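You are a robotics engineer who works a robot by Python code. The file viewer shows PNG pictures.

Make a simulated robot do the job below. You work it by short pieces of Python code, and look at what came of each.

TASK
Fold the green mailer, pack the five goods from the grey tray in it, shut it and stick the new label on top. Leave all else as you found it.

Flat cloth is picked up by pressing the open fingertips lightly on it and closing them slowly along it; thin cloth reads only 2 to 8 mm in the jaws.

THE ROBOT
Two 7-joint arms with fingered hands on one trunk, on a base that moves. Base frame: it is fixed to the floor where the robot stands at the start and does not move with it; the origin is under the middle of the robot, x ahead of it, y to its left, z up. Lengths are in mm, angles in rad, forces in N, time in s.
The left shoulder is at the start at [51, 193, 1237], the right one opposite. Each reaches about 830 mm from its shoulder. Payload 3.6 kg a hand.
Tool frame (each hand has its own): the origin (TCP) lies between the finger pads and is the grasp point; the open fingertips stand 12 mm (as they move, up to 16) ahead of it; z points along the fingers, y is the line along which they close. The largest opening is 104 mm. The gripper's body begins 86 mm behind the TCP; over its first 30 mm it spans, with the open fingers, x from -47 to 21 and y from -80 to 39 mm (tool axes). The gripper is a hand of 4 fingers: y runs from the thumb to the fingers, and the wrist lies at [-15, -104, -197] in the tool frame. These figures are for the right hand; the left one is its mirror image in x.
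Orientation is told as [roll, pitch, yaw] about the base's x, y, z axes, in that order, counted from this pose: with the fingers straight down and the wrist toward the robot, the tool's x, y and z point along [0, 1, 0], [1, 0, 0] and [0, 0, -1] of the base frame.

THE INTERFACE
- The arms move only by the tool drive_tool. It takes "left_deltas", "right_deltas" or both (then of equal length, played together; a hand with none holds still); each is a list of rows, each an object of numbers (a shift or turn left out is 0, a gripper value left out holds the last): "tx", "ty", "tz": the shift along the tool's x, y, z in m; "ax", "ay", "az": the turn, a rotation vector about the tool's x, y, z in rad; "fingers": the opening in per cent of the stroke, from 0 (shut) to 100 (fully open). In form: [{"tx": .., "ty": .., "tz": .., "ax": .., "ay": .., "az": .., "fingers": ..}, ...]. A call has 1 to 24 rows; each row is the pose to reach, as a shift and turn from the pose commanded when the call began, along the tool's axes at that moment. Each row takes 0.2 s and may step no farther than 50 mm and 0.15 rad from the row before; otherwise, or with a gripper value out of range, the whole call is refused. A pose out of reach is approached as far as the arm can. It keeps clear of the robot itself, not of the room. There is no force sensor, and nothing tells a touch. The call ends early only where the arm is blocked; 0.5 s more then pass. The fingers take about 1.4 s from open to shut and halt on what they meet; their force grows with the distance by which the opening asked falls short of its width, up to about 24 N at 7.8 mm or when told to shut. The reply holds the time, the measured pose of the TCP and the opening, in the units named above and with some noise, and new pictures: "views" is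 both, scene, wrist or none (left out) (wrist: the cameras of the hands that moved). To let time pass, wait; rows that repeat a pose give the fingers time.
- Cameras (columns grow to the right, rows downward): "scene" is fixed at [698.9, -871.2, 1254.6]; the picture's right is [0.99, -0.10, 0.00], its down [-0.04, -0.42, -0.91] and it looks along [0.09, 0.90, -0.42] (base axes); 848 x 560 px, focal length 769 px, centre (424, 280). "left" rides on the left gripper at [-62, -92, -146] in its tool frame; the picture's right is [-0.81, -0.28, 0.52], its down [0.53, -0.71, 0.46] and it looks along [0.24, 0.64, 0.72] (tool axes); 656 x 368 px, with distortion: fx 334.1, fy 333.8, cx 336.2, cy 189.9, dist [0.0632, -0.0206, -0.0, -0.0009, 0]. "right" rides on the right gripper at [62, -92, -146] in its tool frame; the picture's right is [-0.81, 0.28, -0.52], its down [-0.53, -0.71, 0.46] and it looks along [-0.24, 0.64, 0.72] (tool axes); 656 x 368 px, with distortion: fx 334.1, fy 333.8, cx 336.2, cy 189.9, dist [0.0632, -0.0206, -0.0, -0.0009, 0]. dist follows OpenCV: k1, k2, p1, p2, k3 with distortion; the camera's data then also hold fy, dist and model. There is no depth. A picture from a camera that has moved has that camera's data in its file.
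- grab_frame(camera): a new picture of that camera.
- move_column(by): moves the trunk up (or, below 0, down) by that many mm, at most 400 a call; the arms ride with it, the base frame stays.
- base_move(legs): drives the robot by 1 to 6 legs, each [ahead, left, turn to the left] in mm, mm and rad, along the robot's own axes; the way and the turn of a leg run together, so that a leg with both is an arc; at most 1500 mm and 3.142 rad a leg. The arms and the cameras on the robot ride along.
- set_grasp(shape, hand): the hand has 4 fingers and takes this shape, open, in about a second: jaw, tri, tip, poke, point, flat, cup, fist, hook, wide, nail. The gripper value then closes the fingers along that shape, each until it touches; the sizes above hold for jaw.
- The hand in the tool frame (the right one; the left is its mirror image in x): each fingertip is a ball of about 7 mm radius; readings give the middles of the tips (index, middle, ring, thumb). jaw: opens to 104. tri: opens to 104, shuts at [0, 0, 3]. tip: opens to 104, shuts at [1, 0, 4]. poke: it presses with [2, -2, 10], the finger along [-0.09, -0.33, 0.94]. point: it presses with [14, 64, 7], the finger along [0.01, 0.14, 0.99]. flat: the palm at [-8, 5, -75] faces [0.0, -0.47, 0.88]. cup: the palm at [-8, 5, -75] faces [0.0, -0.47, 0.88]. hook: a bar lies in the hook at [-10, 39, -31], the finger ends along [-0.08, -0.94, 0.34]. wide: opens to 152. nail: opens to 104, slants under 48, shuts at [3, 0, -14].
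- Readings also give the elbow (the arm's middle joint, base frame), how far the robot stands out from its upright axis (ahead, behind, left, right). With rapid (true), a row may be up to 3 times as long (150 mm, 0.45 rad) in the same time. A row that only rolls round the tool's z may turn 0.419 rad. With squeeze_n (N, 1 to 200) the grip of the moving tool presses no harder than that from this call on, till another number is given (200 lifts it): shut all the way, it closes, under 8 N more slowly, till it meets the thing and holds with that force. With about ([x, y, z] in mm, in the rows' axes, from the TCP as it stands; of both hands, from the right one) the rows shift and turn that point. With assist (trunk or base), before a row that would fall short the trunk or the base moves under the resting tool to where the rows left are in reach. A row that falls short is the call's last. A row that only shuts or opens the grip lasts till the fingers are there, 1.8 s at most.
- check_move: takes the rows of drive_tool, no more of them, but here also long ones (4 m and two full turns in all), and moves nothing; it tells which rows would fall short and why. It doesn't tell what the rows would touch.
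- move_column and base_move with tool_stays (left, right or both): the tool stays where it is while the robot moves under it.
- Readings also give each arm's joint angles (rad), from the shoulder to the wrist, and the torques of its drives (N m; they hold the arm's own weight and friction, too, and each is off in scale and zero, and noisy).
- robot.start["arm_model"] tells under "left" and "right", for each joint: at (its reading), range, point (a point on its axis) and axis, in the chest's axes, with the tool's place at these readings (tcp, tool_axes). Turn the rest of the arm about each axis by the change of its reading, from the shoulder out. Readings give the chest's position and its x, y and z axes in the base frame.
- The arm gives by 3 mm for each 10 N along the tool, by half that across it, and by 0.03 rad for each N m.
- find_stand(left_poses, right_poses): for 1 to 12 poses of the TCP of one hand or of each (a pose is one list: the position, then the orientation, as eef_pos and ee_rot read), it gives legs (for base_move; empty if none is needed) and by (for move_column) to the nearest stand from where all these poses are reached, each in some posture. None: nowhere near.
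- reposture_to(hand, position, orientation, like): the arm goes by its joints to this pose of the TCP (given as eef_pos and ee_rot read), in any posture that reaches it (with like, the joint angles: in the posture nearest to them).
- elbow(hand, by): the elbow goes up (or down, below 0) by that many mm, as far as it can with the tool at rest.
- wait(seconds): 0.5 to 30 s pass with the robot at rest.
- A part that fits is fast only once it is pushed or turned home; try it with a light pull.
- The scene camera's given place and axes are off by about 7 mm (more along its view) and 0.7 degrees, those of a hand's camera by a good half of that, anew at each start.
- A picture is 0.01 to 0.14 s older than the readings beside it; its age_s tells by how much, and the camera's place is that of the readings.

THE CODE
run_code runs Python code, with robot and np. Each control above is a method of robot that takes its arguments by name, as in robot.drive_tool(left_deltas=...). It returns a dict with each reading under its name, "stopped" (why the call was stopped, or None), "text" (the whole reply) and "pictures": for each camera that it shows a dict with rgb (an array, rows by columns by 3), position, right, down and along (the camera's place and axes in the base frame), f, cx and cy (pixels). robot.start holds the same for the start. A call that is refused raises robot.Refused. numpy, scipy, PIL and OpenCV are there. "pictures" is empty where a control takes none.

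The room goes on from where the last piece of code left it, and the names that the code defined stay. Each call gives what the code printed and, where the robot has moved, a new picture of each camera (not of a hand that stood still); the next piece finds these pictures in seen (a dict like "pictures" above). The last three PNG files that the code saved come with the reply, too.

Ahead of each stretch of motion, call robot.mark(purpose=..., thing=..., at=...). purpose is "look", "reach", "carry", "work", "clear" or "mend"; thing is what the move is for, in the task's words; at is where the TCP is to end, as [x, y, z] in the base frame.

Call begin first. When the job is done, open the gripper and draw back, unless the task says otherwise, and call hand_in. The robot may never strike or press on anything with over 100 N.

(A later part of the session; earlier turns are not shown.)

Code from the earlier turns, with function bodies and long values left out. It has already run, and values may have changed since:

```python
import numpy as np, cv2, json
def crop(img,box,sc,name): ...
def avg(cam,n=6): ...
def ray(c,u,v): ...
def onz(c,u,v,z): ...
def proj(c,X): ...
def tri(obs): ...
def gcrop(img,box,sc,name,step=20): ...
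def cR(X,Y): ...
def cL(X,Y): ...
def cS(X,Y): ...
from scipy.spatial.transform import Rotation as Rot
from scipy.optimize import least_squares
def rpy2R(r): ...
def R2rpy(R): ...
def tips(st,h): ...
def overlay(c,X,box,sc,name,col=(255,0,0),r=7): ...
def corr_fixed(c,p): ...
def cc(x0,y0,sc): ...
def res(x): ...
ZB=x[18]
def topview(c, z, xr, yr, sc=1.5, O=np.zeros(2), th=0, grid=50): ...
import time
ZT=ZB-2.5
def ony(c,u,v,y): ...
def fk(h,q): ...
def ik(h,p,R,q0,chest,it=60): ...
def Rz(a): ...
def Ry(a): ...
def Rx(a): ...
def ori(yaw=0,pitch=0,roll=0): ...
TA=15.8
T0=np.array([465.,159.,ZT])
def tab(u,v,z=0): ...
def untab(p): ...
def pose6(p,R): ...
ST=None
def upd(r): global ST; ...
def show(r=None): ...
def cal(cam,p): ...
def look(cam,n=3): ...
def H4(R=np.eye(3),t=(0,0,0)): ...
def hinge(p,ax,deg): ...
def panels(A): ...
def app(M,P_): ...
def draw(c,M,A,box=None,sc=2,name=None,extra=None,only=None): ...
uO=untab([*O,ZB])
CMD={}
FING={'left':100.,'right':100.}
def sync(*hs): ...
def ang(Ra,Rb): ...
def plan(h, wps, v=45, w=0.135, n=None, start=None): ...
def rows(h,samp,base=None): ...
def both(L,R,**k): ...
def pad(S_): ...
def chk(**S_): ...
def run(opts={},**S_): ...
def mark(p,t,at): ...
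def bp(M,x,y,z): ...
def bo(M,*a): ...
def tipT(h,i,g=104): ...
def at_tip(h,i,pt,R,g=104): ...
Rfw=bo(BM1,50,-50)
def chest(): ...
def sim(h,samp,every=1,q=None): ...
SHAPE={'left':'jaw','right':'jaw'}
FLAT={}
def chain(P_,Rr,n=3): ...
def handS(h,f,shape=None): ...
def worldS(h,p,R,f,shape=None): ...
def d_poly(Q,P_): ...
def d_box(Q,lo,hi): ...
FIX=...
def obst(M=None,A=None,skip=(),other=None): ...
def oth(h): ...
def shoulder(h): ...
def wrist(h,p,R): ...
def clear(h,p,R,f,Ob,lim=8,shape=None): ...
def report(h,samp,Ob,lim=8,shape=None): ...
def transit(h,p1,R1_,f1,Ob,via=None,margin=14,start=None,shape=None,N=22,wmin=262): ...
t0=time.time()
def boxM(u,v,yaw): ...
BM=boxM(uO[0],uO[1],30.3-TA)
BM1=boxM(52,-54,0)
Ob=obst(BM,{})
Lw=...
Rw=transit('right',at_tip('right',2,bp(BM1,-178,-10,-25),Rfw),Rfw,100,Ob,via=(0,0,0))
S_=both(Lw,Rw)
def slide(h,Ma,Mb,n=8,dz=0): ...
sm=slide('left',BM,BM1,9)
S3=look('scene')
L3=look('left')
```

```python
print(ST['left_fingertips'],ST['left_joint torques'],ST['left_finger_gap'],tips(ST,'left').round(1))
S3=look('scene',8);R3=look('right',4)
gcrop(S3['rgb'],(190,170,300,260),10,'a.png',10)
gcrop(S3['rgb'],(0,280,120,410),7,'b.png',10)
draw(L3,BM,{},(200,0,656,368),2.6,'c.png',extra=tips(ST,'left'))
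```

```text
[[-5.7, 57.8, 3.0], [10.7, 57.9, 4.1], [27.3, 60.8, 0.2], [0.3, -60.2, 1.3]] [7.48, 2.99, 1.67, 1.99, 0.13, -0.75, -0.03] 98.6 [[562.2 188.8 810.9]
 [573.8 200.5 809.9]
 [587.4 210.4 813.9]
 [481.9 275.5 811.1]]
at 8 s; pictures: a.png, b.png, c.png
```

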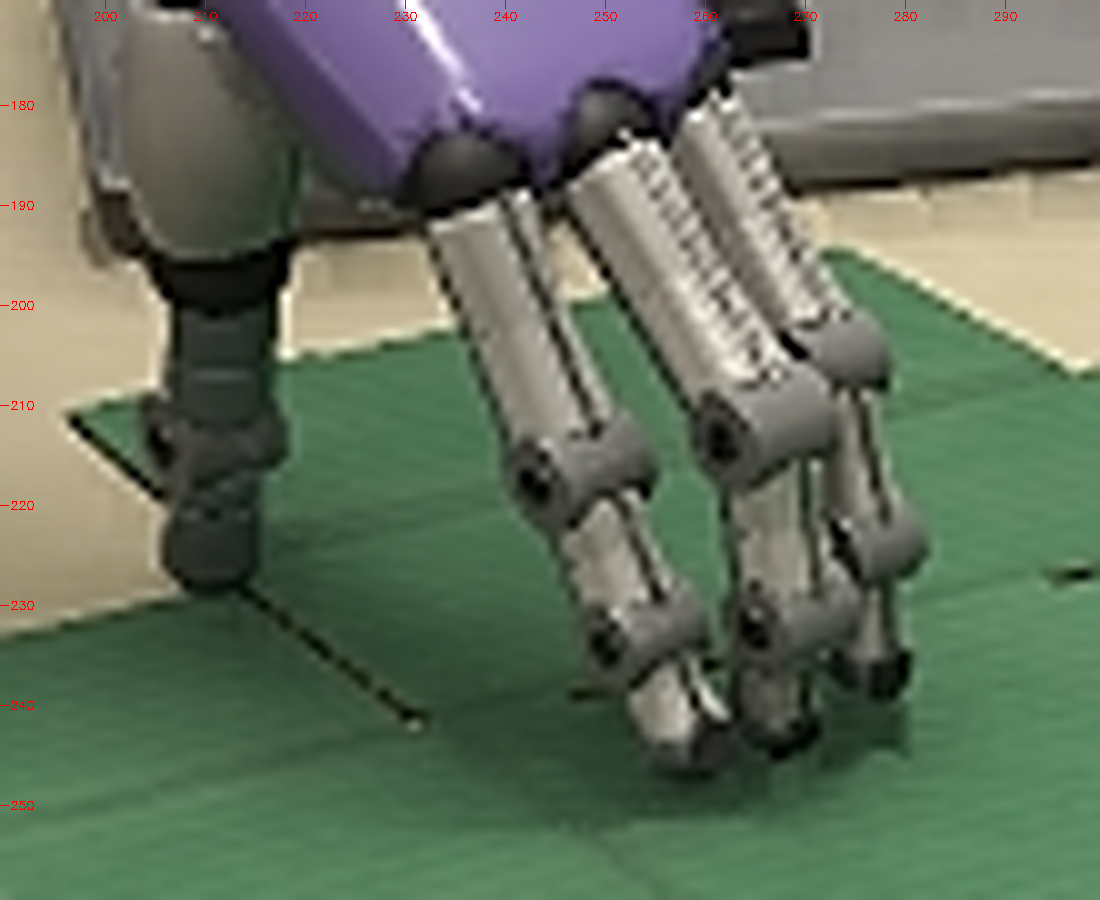

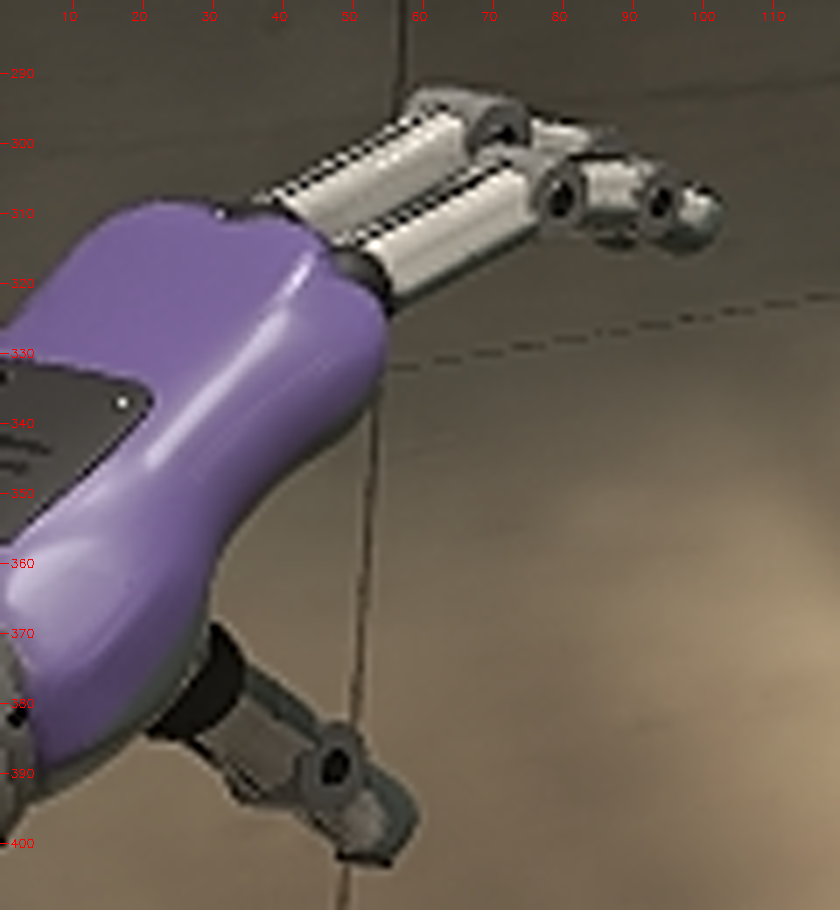

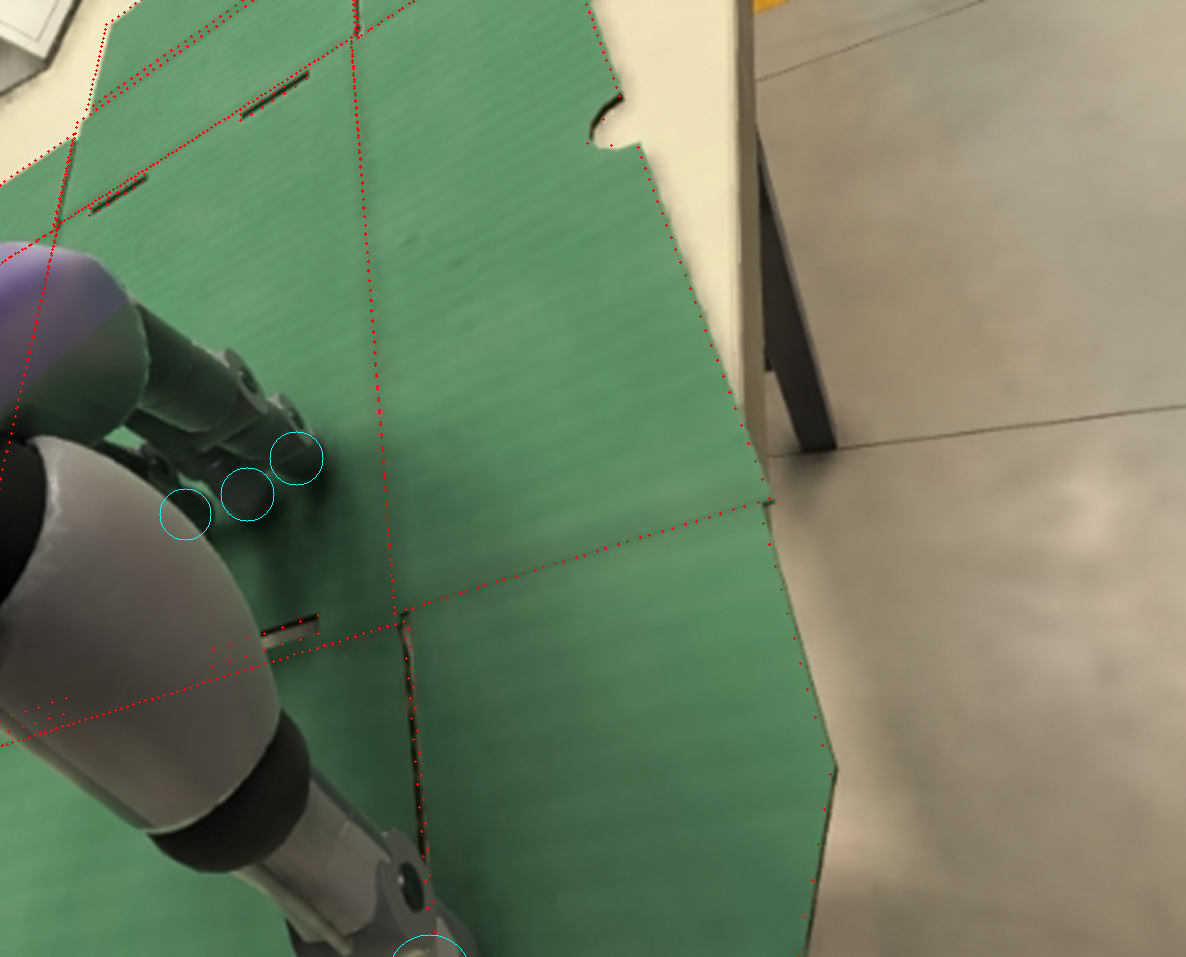

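```python
mark('mend','green mailer',bp(BM,25,110,12))
p,R=CMD['left']
run(left=plan('left',[(p+[8,0,12],None,100,14),(bp(BM,20,110,24),bo(BM,-60),100)],v=35))
r=upd(robot.set_grasp(shape='wide',hand='left'));print(r['left_fingertips'],r['left_finger_gap'],r['left_joint torques'],np.array(r['left_eef_pos'])-CMD['left'][0])
S3=look('scene',4);gcrop(S3['rgb'],(220,140,380,260),7,'a.png',10)
```

```text
left err [-1.5 -1.2 -0.7] ang 0.008 gap 103.9 q [ 1.15  0.32 -0.41  1.52  0.78 -1.39 -0.36] elb [-153.  235.  126.]
[[-6.4, 81.7, -13.7], [11.1, 81.0, -11.8], [28.4, 79.0, -13.1], [-2.5, -83.1, -14.6]] 151.1 [13.67, 1.35, 3.65, 3.74, 0.28, 0.57, 0.05] [-1.21530604 -1.51850934 -0.63100428]
at 11 s; pictures: scene, left, a.png
```

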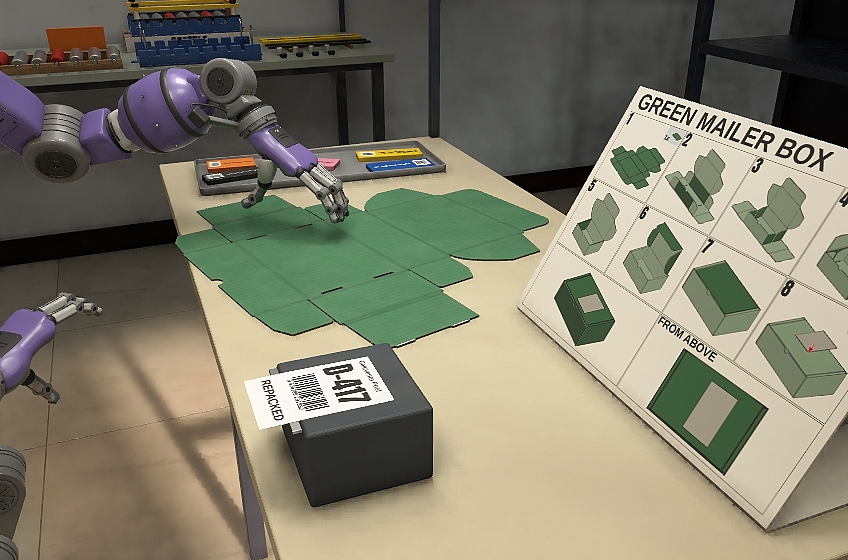

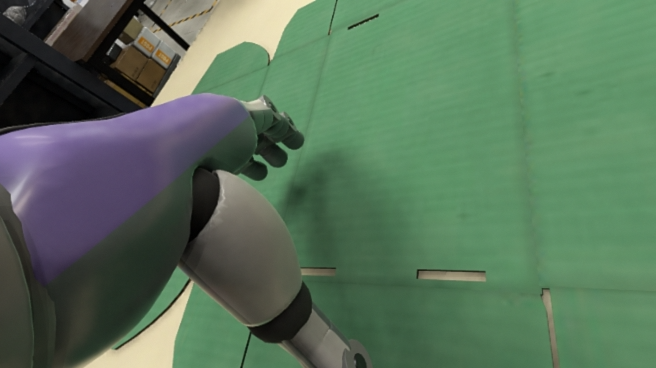

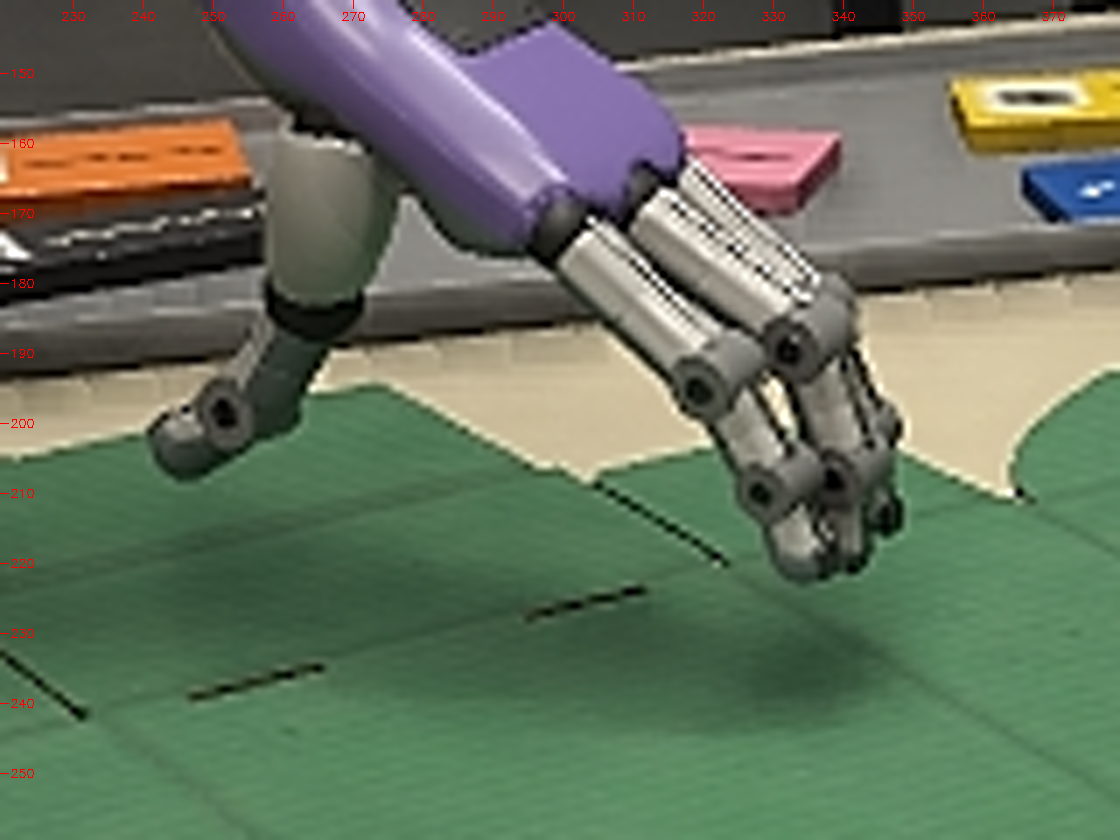

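```python
SHAPE['left']='jaw'
mark('work','green mailer',bp(BM1,20,110,-9))
run(left=plan('left',[(bp(BM,20,110,2),bo(BM,-60,-1.5),100,18),(bp(BM,20,110,-9),None,100,7)]))
print(ST['left_fingertips'],ST['left_joint torques'],tips(ST,'left').round(1))
sm=slide('left',BM,BM1,10)
a0=robot.grab_frame(camera='scene')['pictures']['scene']['rgb'].astype(float)
run(left=sm[:3])
a1=robot.grab_frame(camera='scene')['pictures']['scene']['rgb'].astype(float)
d=(np.abs(a1-a0)[185:340,400:560].mean(2)>40).sum();print('changed px',d)
print(ST['left_fingertips'],ST['left_joint torques'])
if d>300:
    run(left=sm[3:])
    print(ST['left_fingertips'],ST['left_joint torques'])
S3=look('scene');L3=look('left')
draw(S3,BM1,{},(60,140,540,380),3,'a.png')
```

```text
left err [-0.7 -0.2  3. ] ang 0.008 gap 151.8 q [ 1.11  0.32 -0.41  1.48  0.77 -1.3  -0.4 ] elb [-160.  235.  117.]
[[-6.4, 81.7, -13.7], [11.2, 84.9, -12.6], [27.1, 83.4, -17.2], [1.0, -83.6, -15.5]] [10.7, 1.13, 1.89, 2.3, -0.05, 0.14, 0.03] [[676.3 213.2 810.2]
 [687.9 226.8 809.2]
 [694.4 241.4 813.8]
 [536.9 302.3 808.7]]
left err [ 0.1 -2.4  2. ] ang 0.013 gap 151.8 q [ 1.06  0.35 -0.42  1.56  0.81 -1.33 -0.42] elb [-175.  243.  114.]
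changed px 1634
[[-6.4, 81.7, -13.7], [10.6, 83.7, -14.2], [27.1, 83.4, -17.2], [2.6, -83.1, -14.9]] [7.77, 2.3, 1.95, 2.06, 0.17, -0.31, 0.07]
left err [ 0.3 -0.9  2.9] ang 0.007 gap 151.9 q [ 0.91  0.44 -0.39  1.81  0.92 -1.4  -0.51] elb [-217.  274.   98.]
[[-6.4, 81.7, -13.7], [10.9, 83.5, -12.4], [27.1, 83.4, -17.2], [1.4, -84.3, -15.2]] [6.56, 2.92, 1.82, 2.13, 0.37, -0.37, 0.12]
at 14 s; pictures: scene, left, a.png
```

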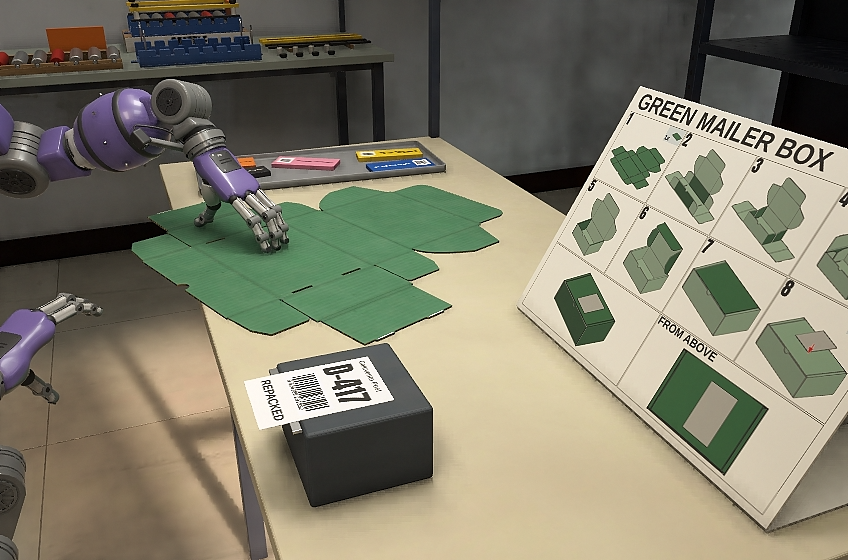

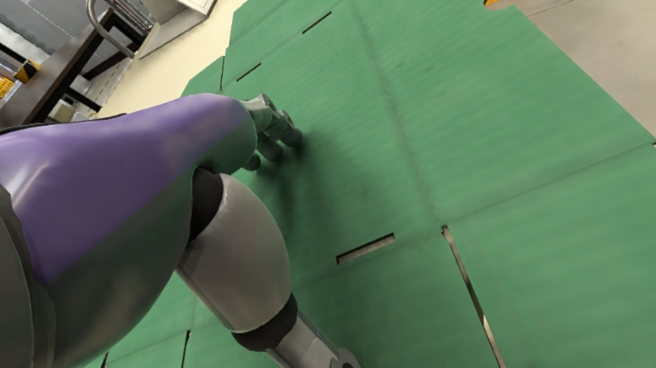

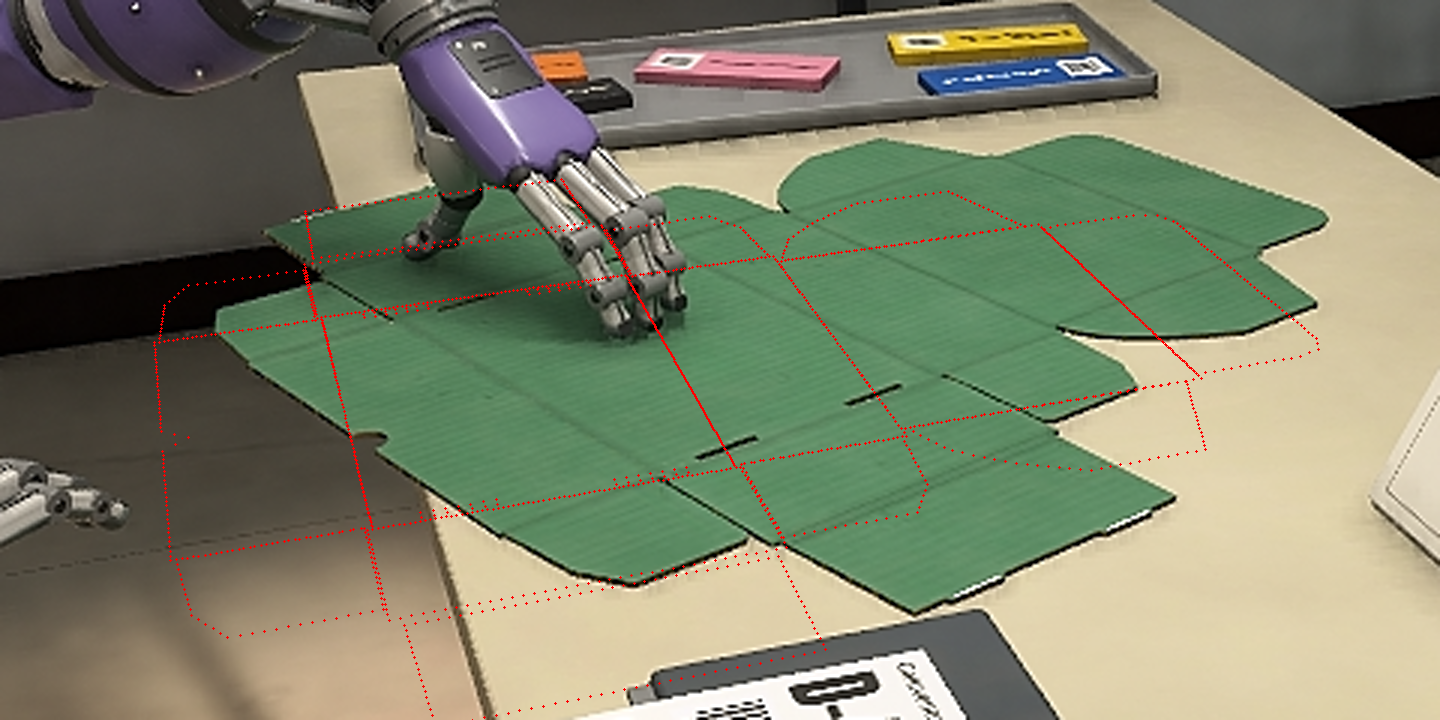

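```python
def fitbox(obs,x0,A=None,free=()):
    # obs: (cam,(u,v),panel,idx or point)
    A=dict(A or {})
    def rs(x):
        M=boxM(*x[:3]);AA={**A,**dict(zip(free,x[3:]))};P_=panels(AA);r=[]
        for c,uv,n,i in obs:
            pt=P_[n][i] if n else np.array(i,float)
            r+=list(proj(c,app(M,pt))[0]-uv)
        return np.array(r)
    so=least_squares(rs,np.r_[x0,[A.get(k,0) for k in free]]);print(so.x.round(1),'res',so.fun.round(1))
    return so.x
k=cc(60,140,3);k2=cc(0,0,1)
x=fitbox([(S3,k(660,479),None,(-78,-119,1)),(S3,k(943,376),None,(78,-119,1)),(S3,k(378,453),None,(-154,-11,1)),(S3,k(1175,496),None,(71,-281,1)),(S3,k(915,610),None,(-71,-281,1)),(S3,k(392,320),None,(-78,119,1)),(S3,k(265,232),None,(-71,281,1)),(L3,(443,226),None,(-78,117.5,1))],(120,-54,18))
BX=x[:3];BM=boxM(*BX)
draw(S3,BM,{},(100,170,520,360),3.4,'a.png');draw(L3,BM,{},None,2,'b.png')
Mi=np.linalg.inv(BM);print(app(Mi,tips(ST,'left')).round(),app(Mi,tips(ST,'right')).round())
print([untab(bp(BM,-154,y,0)).round().tolist() for y in (-117,0,40,80,117)])
```

```text
[124.9 -35.3  21.4] res [ 0.6 -0.1  0.2 -0.1 -0.2 -0.7  0.6  0.2 -0.5  1.1  0.6 -0.  -1.  -0.2
  0.1  0.2]
[[-10.  22.   9.]
 [  7.  23.   8.]
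 [ 23.  25.  13.]
 [-27. 187.   7.]] [[-259.   94.  -29.]
 [-249.   79.  -29.]
 [-245.   63.  -27.]
 [-324.   52. -118.]]
[[24.0, -200.0, 1.0], [-18.0, -91.0, 1.0], [-33.0, -54.0, 1.0], [-48.0, -17.0, 1.0], [-61.0, 18.0, 1.0]]
at 14 s; pictures: a.png, b.png
```

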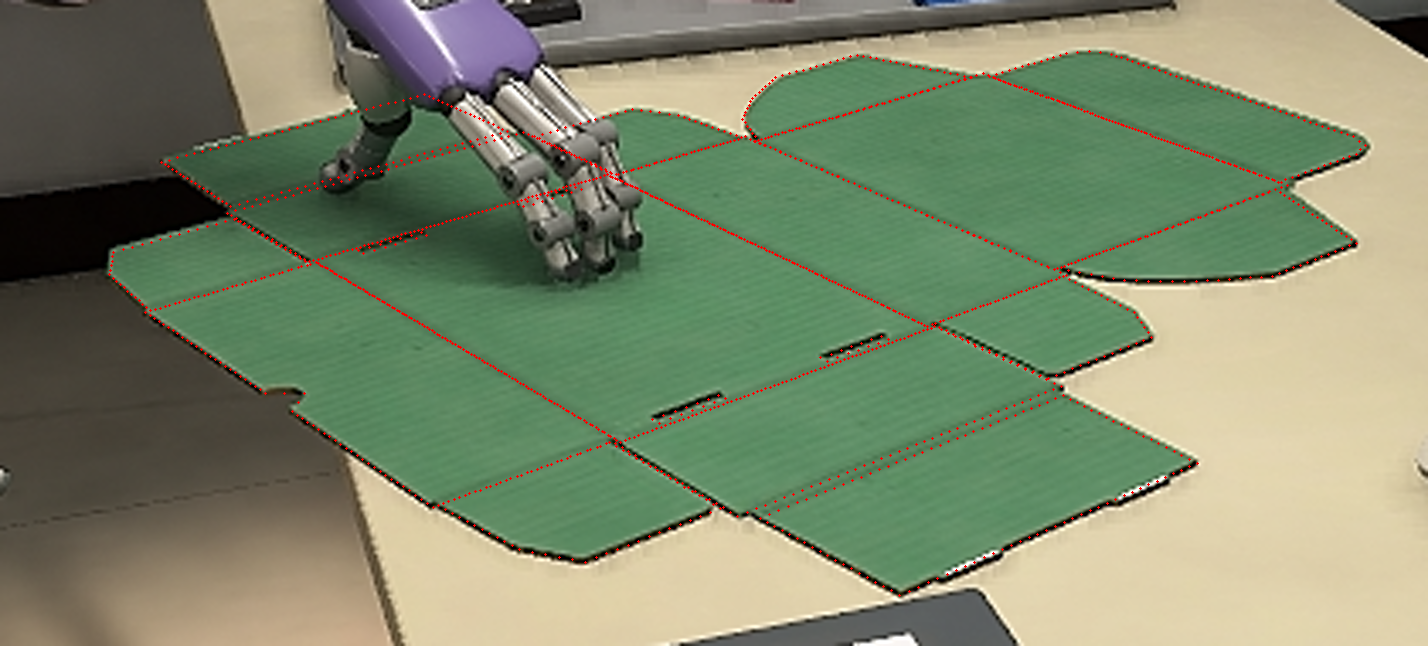

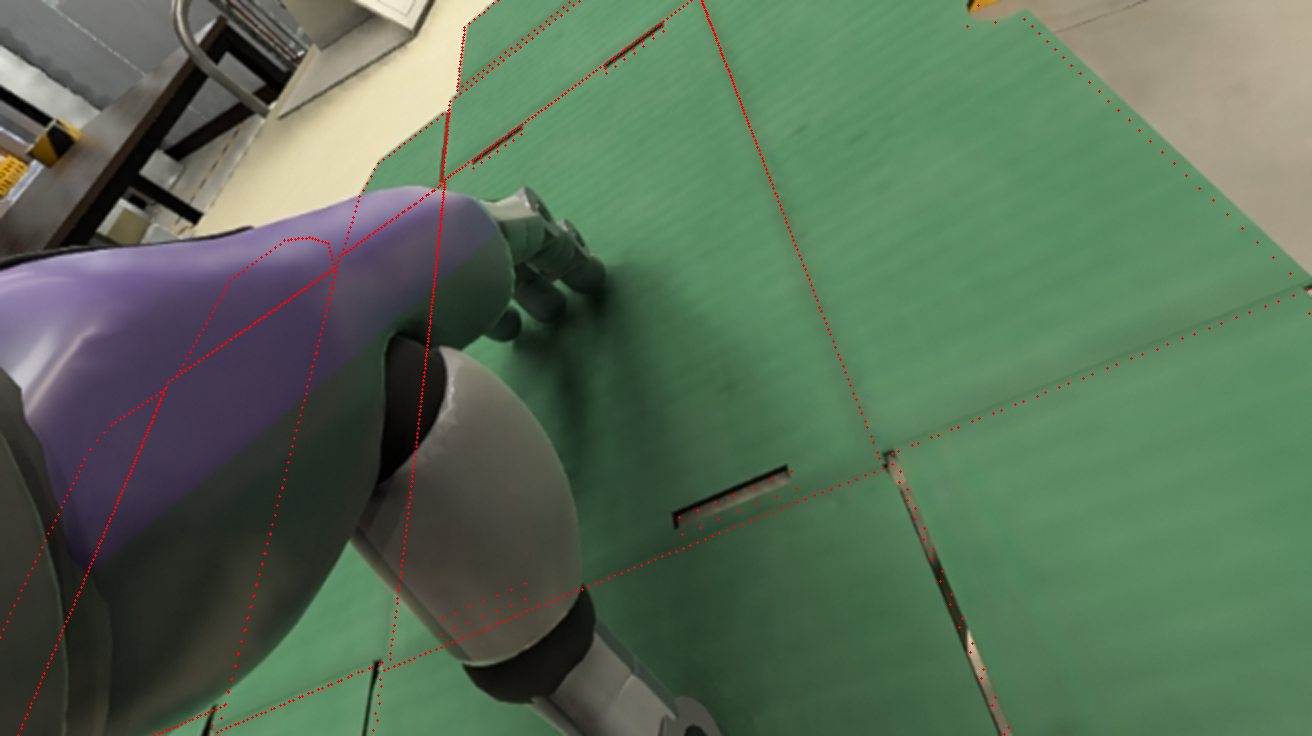

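```python
def wideS(h):
    # spheres from the measured tips
    T=np.array(ST[h+'_fingertips'],float);sg=-1 if h=='left' else 1;S_,lab=handS(h,100,'jaw');S_=S_.copy()
    for i,n in enumerate(['f0','f1','f2','th']):
        idx=[j for j,l in enumerate(lab) if l.startswith(n+'_')];d=T[i]-S_[idx[-1],:3]
        for k_,j in enumerate(idx): S_[j,:3]+=d*(k_/(len(idx)-1))**(1 if i<3 else 1.6)
    p,R=np.array(ST[h+'_eef_pos']),rpy2R(ST[h+'_ee_rot']);return S_[:,:3]@R.T+p,S_[:,3],lab
LH=wideS('left')
for f_ in (100,110,115,120,125):
    Ob=obst(BM,dict(f=f_));print(f_,[(n,LH[2][(Ob[n](LH[0])-LH[1]).argmin()],round((Ob[n](LH[0])-LH[1]).min())) for n in ('f','fL')])
def fw_pose(phi,y=55,r=60,yaw=28):
    a=np.radians(phi);pt=np.array([-76-r*np.cos(a)-9*np.sin(a),y,r*np.sin(a)-9*np.cos(a)])
    R=bo(BM,np.interp(phi,[30,110],[yaw,yaw-10]),np.interp(phi,[35,105],[-52,-14]))
    return at_tip('right',2,bp(BM,*pt),R),R,100
R_=bo(BM,28,-52)
Rw=[(at_tip('right',2,bp(BM,-170,55,-36),R_),R_,100),(at_tip('right',2,bp(BM,-140,55,-26),R_),R_,100,25)]+[(*fw_pose(a),16) for a in range(0,115,6)]
sm=plan('right',Rw);chk(right=sm)
report('right',sm,obst(BM,{},skip=('f',),other=LH))
for a in (0,20,40,60,80,100): print(a,clear('right',*fw_pose(a),obst(BM,dict(f=a))))
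```

```text
100 [('f', 'palm', 24), ('fL', 'th_0', 27)]
110 [('f', 'f0_0', 12), ('fL', 'th_1', 15)]
115 [('f', 'f0_0', 6), ('fL', 'th_1', 9)]
120 [('f', 'f0_0', 0), ('fL', 'th_1', 4)]
125 [('f', 'f0_0', -3), ('fL', 'th_2', -1)]
13 rows: every row is in reach
right fingertips at the last pose, as now bent (base frame): [[486.0, 184.0, 855.0], [500.0, 175.0, 854.0], [514.0, 165.0, 858.0], [426.0, 87.0, 827.0]]
   1 [-132.  -65.  -76.] W390 
   2 [-95. -54. -81.] W404 
   3 [-74. -46. -73.] W401 
   4 [-68. -44. -60.] W390 
   5 [-68. -44. -45.] W376 
   6 [-66. -43. -30.] W363 
   7 [-61. -41. -16.] W344 
   8 [-59. -41.  -1.] W303 
   9 [-53. -39.  13.] W267 
   10 [-46. -37.  25.] W239 
   11 [-37. -32.  36.] W225 
   12 [-26. -27.  45.] W228 
   13 [-14. -21.  45.] W242 
0 W386 f:f1_7 -8
20 W366 f:f2_6 -7
40 W334 f:f2_6 -2
60 W270 f:f2_9 1
80 W231 f:f2_9 1
100 W228 f:f2_9 1
at 14 s; pictures: scene
```

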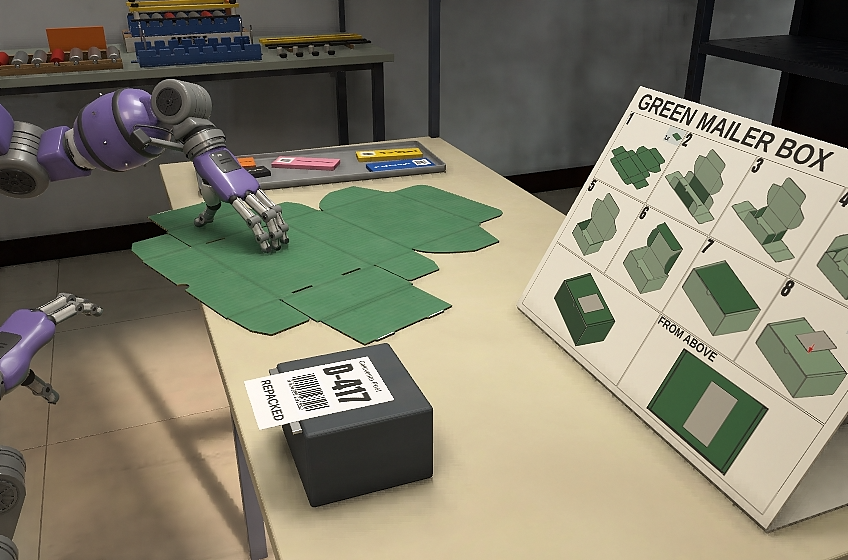

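```python
mark('work','green mailer',sm[-1][0])
run(right=sm)
S4=look('scene',2);draw(S4,BM,dict(f=114),(100,120,460,360),3.4,'a.png',extra=tips(ST,'right'),only=['f','fL','fR','base'])
p,R=CMD['right']
run(right=plan('right',[(p+BM[:3,:3]@[-42,0,6],R,100,16)]))
S5=look('scene',3);draw(S5,BM,dict(f=90),(100,120,460,360),3.4,'b.png',extra=tips(ST,'right'),only=['f','fL','fR','base'])
```

```text
right err [-2.1 -3.9  0.4] ang 0.006 gap 104.0 q [ 1.32  0.7  -1.34  2.33  0.28 -1.14  0.91] elb [-166. -415.  178.]
right err [ 0.5 -1.1 -1.2] ang 0.004 gap 103.3 q [ 1.25  0.76 -1.34  2.46  0.21 -1.2   0.93] elb [-184. -430.  177.]
at 19 s; pictures: scene, right, a.png, b.png
```

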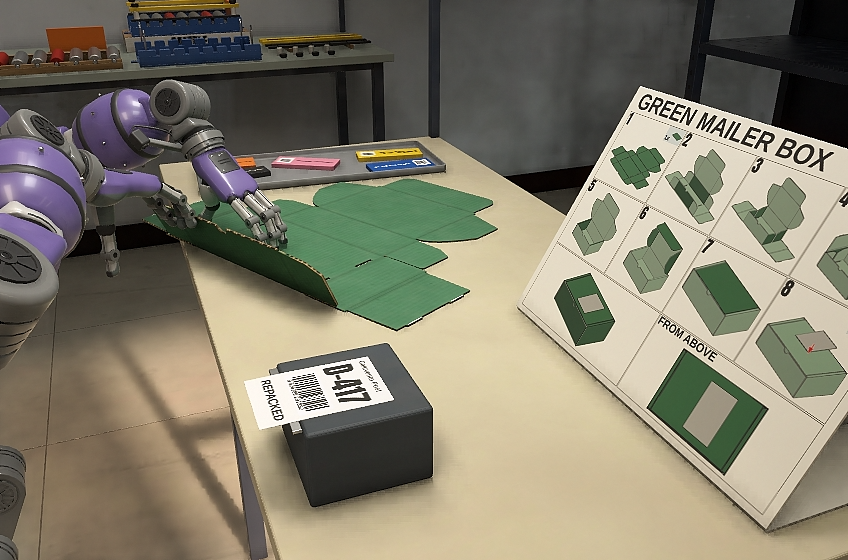

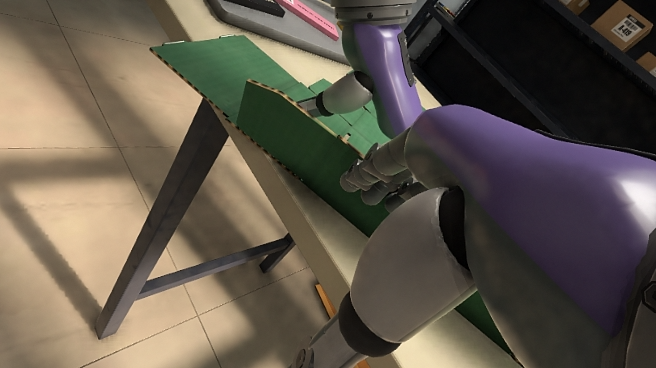

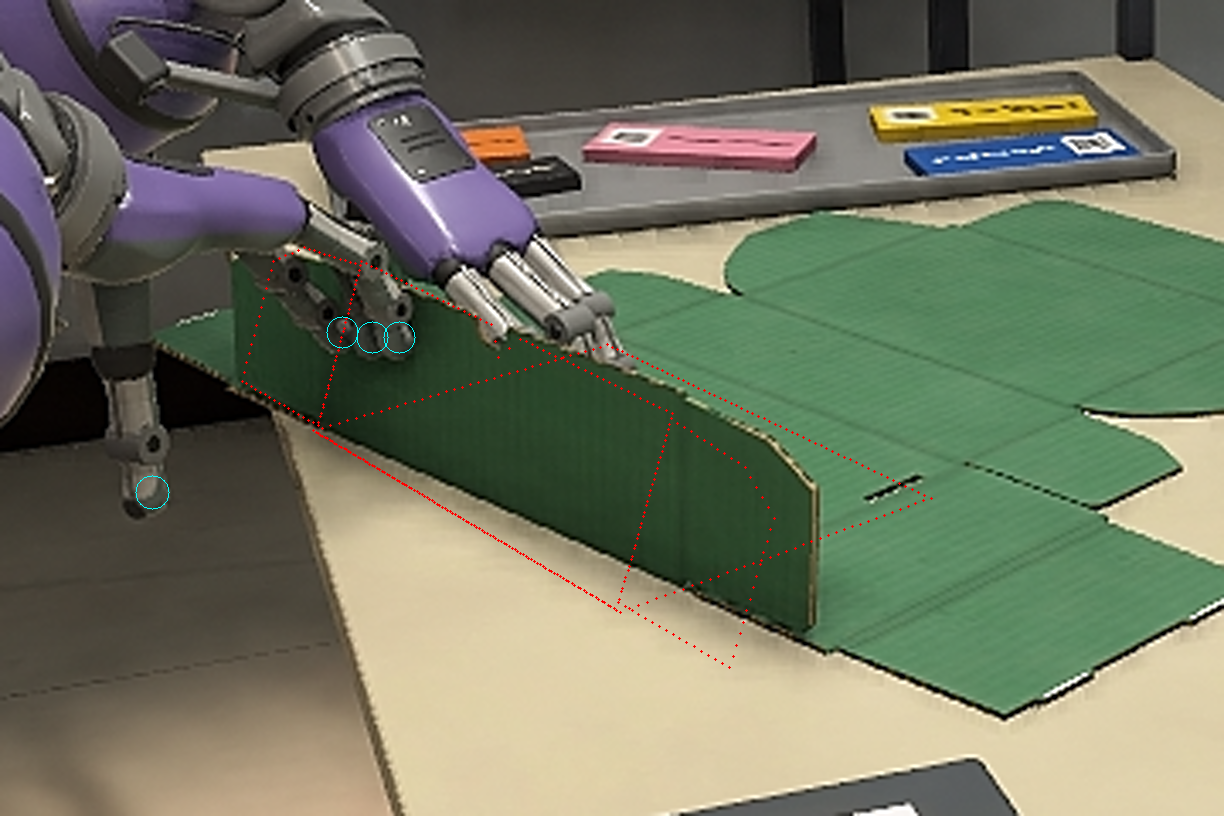

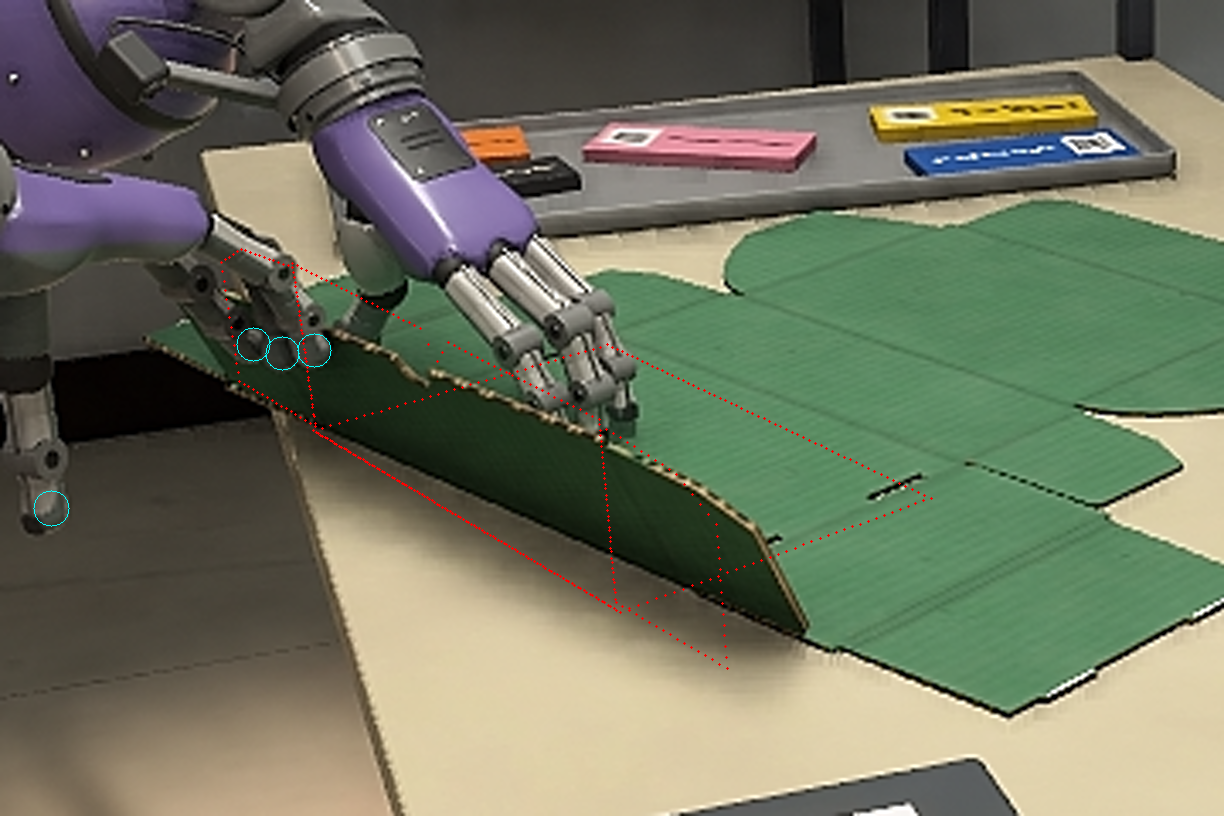

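```python
k=cc(100,120,3.4)
x4=fitbox([(S4,k(965,463),None,(78,-119,1)),(S4,k(1004,714),None,(-71,-281,1)),(S4,k(1105,517),None,(78,-198,1)),(S4,k(1082,407),None,(155,-110,1)),(S4,k(155,341),None,(-71,281,1)),(S4,k(813,488),'fR',2),(S4,k(810,626),'fR',1),(S4,k(680,393),'f',6),(S4,k(234,256),'fL',2)],BX,dict(f=100),('f',))
x5=fitbox([(S5,k(968,463),None,(78,-119,1)),(S5,k(1009,713),None,(-71,-281,1)),(S5,k(1108,516),None,(78,-198,1)),(S5,k(1080,407),None,(155,-110,1)),(S5,k(147,338),None,(-71,281,1)),(S5,k(754,527),'fR',2),(S5,k(806,630),'fR',1),(S5,k(606,441),'f',6),(S5,k(432,372),'f',5)],BX,dict(f=60),('f',))
BX=x5[:3];BM=boxM(*BX);AA=dict(f=x5[3])
Mi=np.linalg.inv(BM);print(app(Mi,tips(ST,'left')).round(),app(Mi,tips(ST,'right')).round())
print(clear('right',np.array(ST['right_eef_pos']),rpy2R(ST['right_ee_rot']),100,obst(BM,AA),20))
R5=look('right');L5=look('left')
draw(R5,BM,AA,(100,0,500,260),3.4,'a.png');draw(L5,BM,AA,None,2,'b.png')
print(ST['left_joint torques'],ST['left_fingertips'],ST['left_eef_pos'],CMD['left'][0])
```

```text
[142.2 -20.8  26.7  93. ] res [ 1.1 -0.3 -0.5 -0.   0.8 -1.  -2.1 -0.7 -0.7 -2.4 -0.6  0.6  0.8  2.1
  0.2  0.1  0.8  0.9]
[141.5 -21.8  27.   65.2] res [ 0.2 -0.2 -1.   0.3  0.1 -0.7 -1.8 -0.6  0.5 -1.   0.3  0.8  1.8  1.7
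 -0.1 -0.  -0.1 -0.6]
[[-31.  19.   9.]
 [-14.  19.   8.]
 [  3.  19.  13.]
 [-32. 185.   8.]] [[-124.   92.   60.]
 [-121.   76.   59.]
 [-116.   60.   63.]
 [-235.   62.   33.]]
W203 f:f2_8 1
[6.61, 2.42, 1.76, 2.26, 0.35, -0.28, 0.17] [[-6.4, 81.7, -13.7], [10.4, 82.6, -12.6], [27.1, 83.4, -17.2], [0.3, -84.6, -16.7]] [518.2, 231.1, 794.1] [519.0320017  232.48838542 791.93100428]
at 19 s; pictures: a.png, b.png
```

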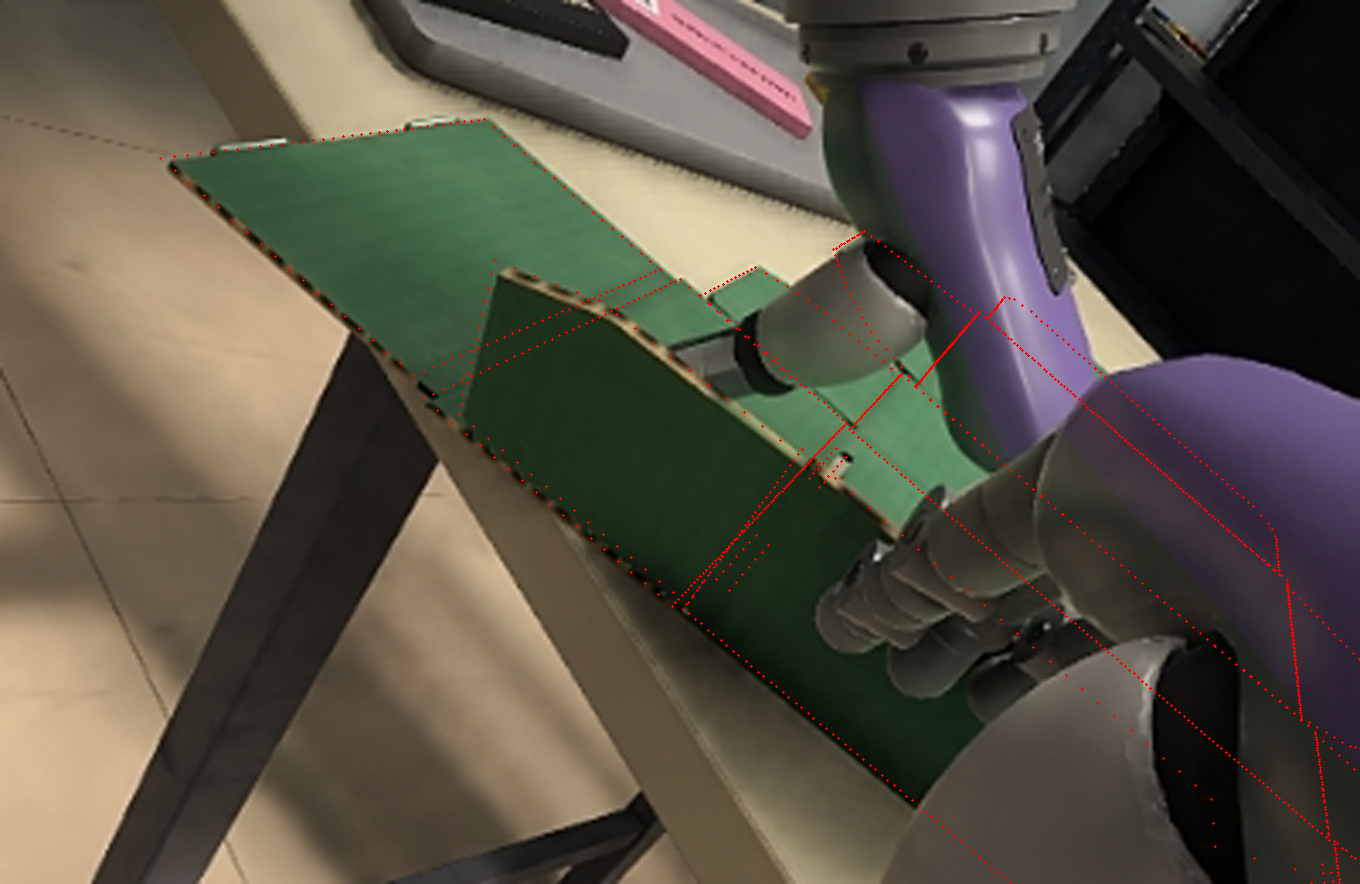

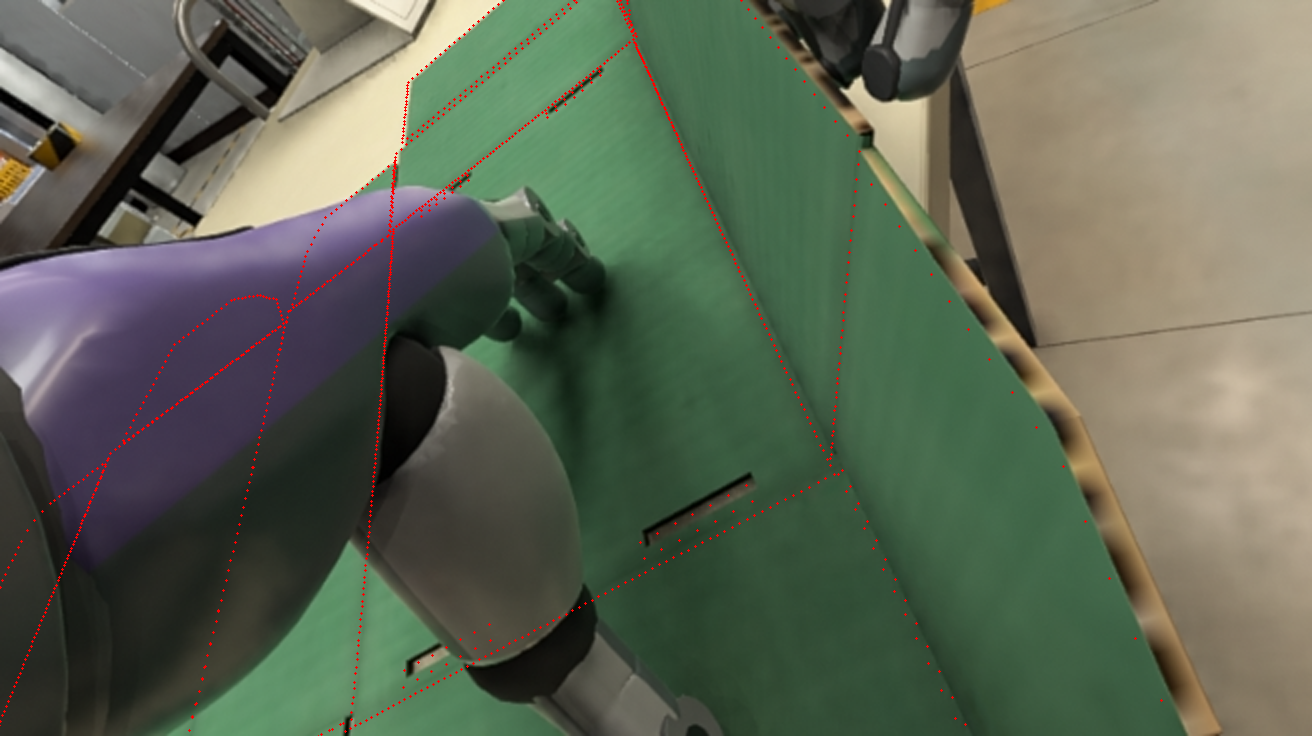

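```python
mark('reach','green mailer',bp(BM,55,140,10))
p,R=CMD['left']
sm=plan('left',[(p+[3,2,12],None,100,14),(bp(BM,55,140,22),bo(BM,-88,4),100,35)]);chk(left=sm)
run(left=sm)
r=upd(robot.set_grasp(shape='flat',hand='left'));print(r['left_fingertips'],r['left_finger_gap'],r['left_joint torques'])
S5=look('scene',3);draw(S5,BM,AA,(100,100,460,340),3.4,'a.png',extra=tips(ST,'left'),only=['f','fL','fR','base'])
```

```text
4 rows: every row is in reach
left fingertips at the last pose, as now bent (base frame): [[605.0, 252.0, 830.0], [618.0, 263.0, 829.0], [631.0, 275.0, 832.0], [493.0, 375.0, 844.0]]
left err [-2.  -0.9 -0.7] ang 0.006 gap 152.2 q [ 1.13  0.5  -0.37  1.54  1.04 -1.51 -0.67] elb [-169.  289.  141.]
[[-12.6, 95.9, -25.0], [11.4, 103.2, -18.5], [33.5, 97.6, -24.4], [-53.1, 49.4, -45.7]] 96.0 [13.51, 2.76, 4.34, 3.17, 0.53, 0.51, 0.05]
at 21 s; pictures: scene, left, a.png
```

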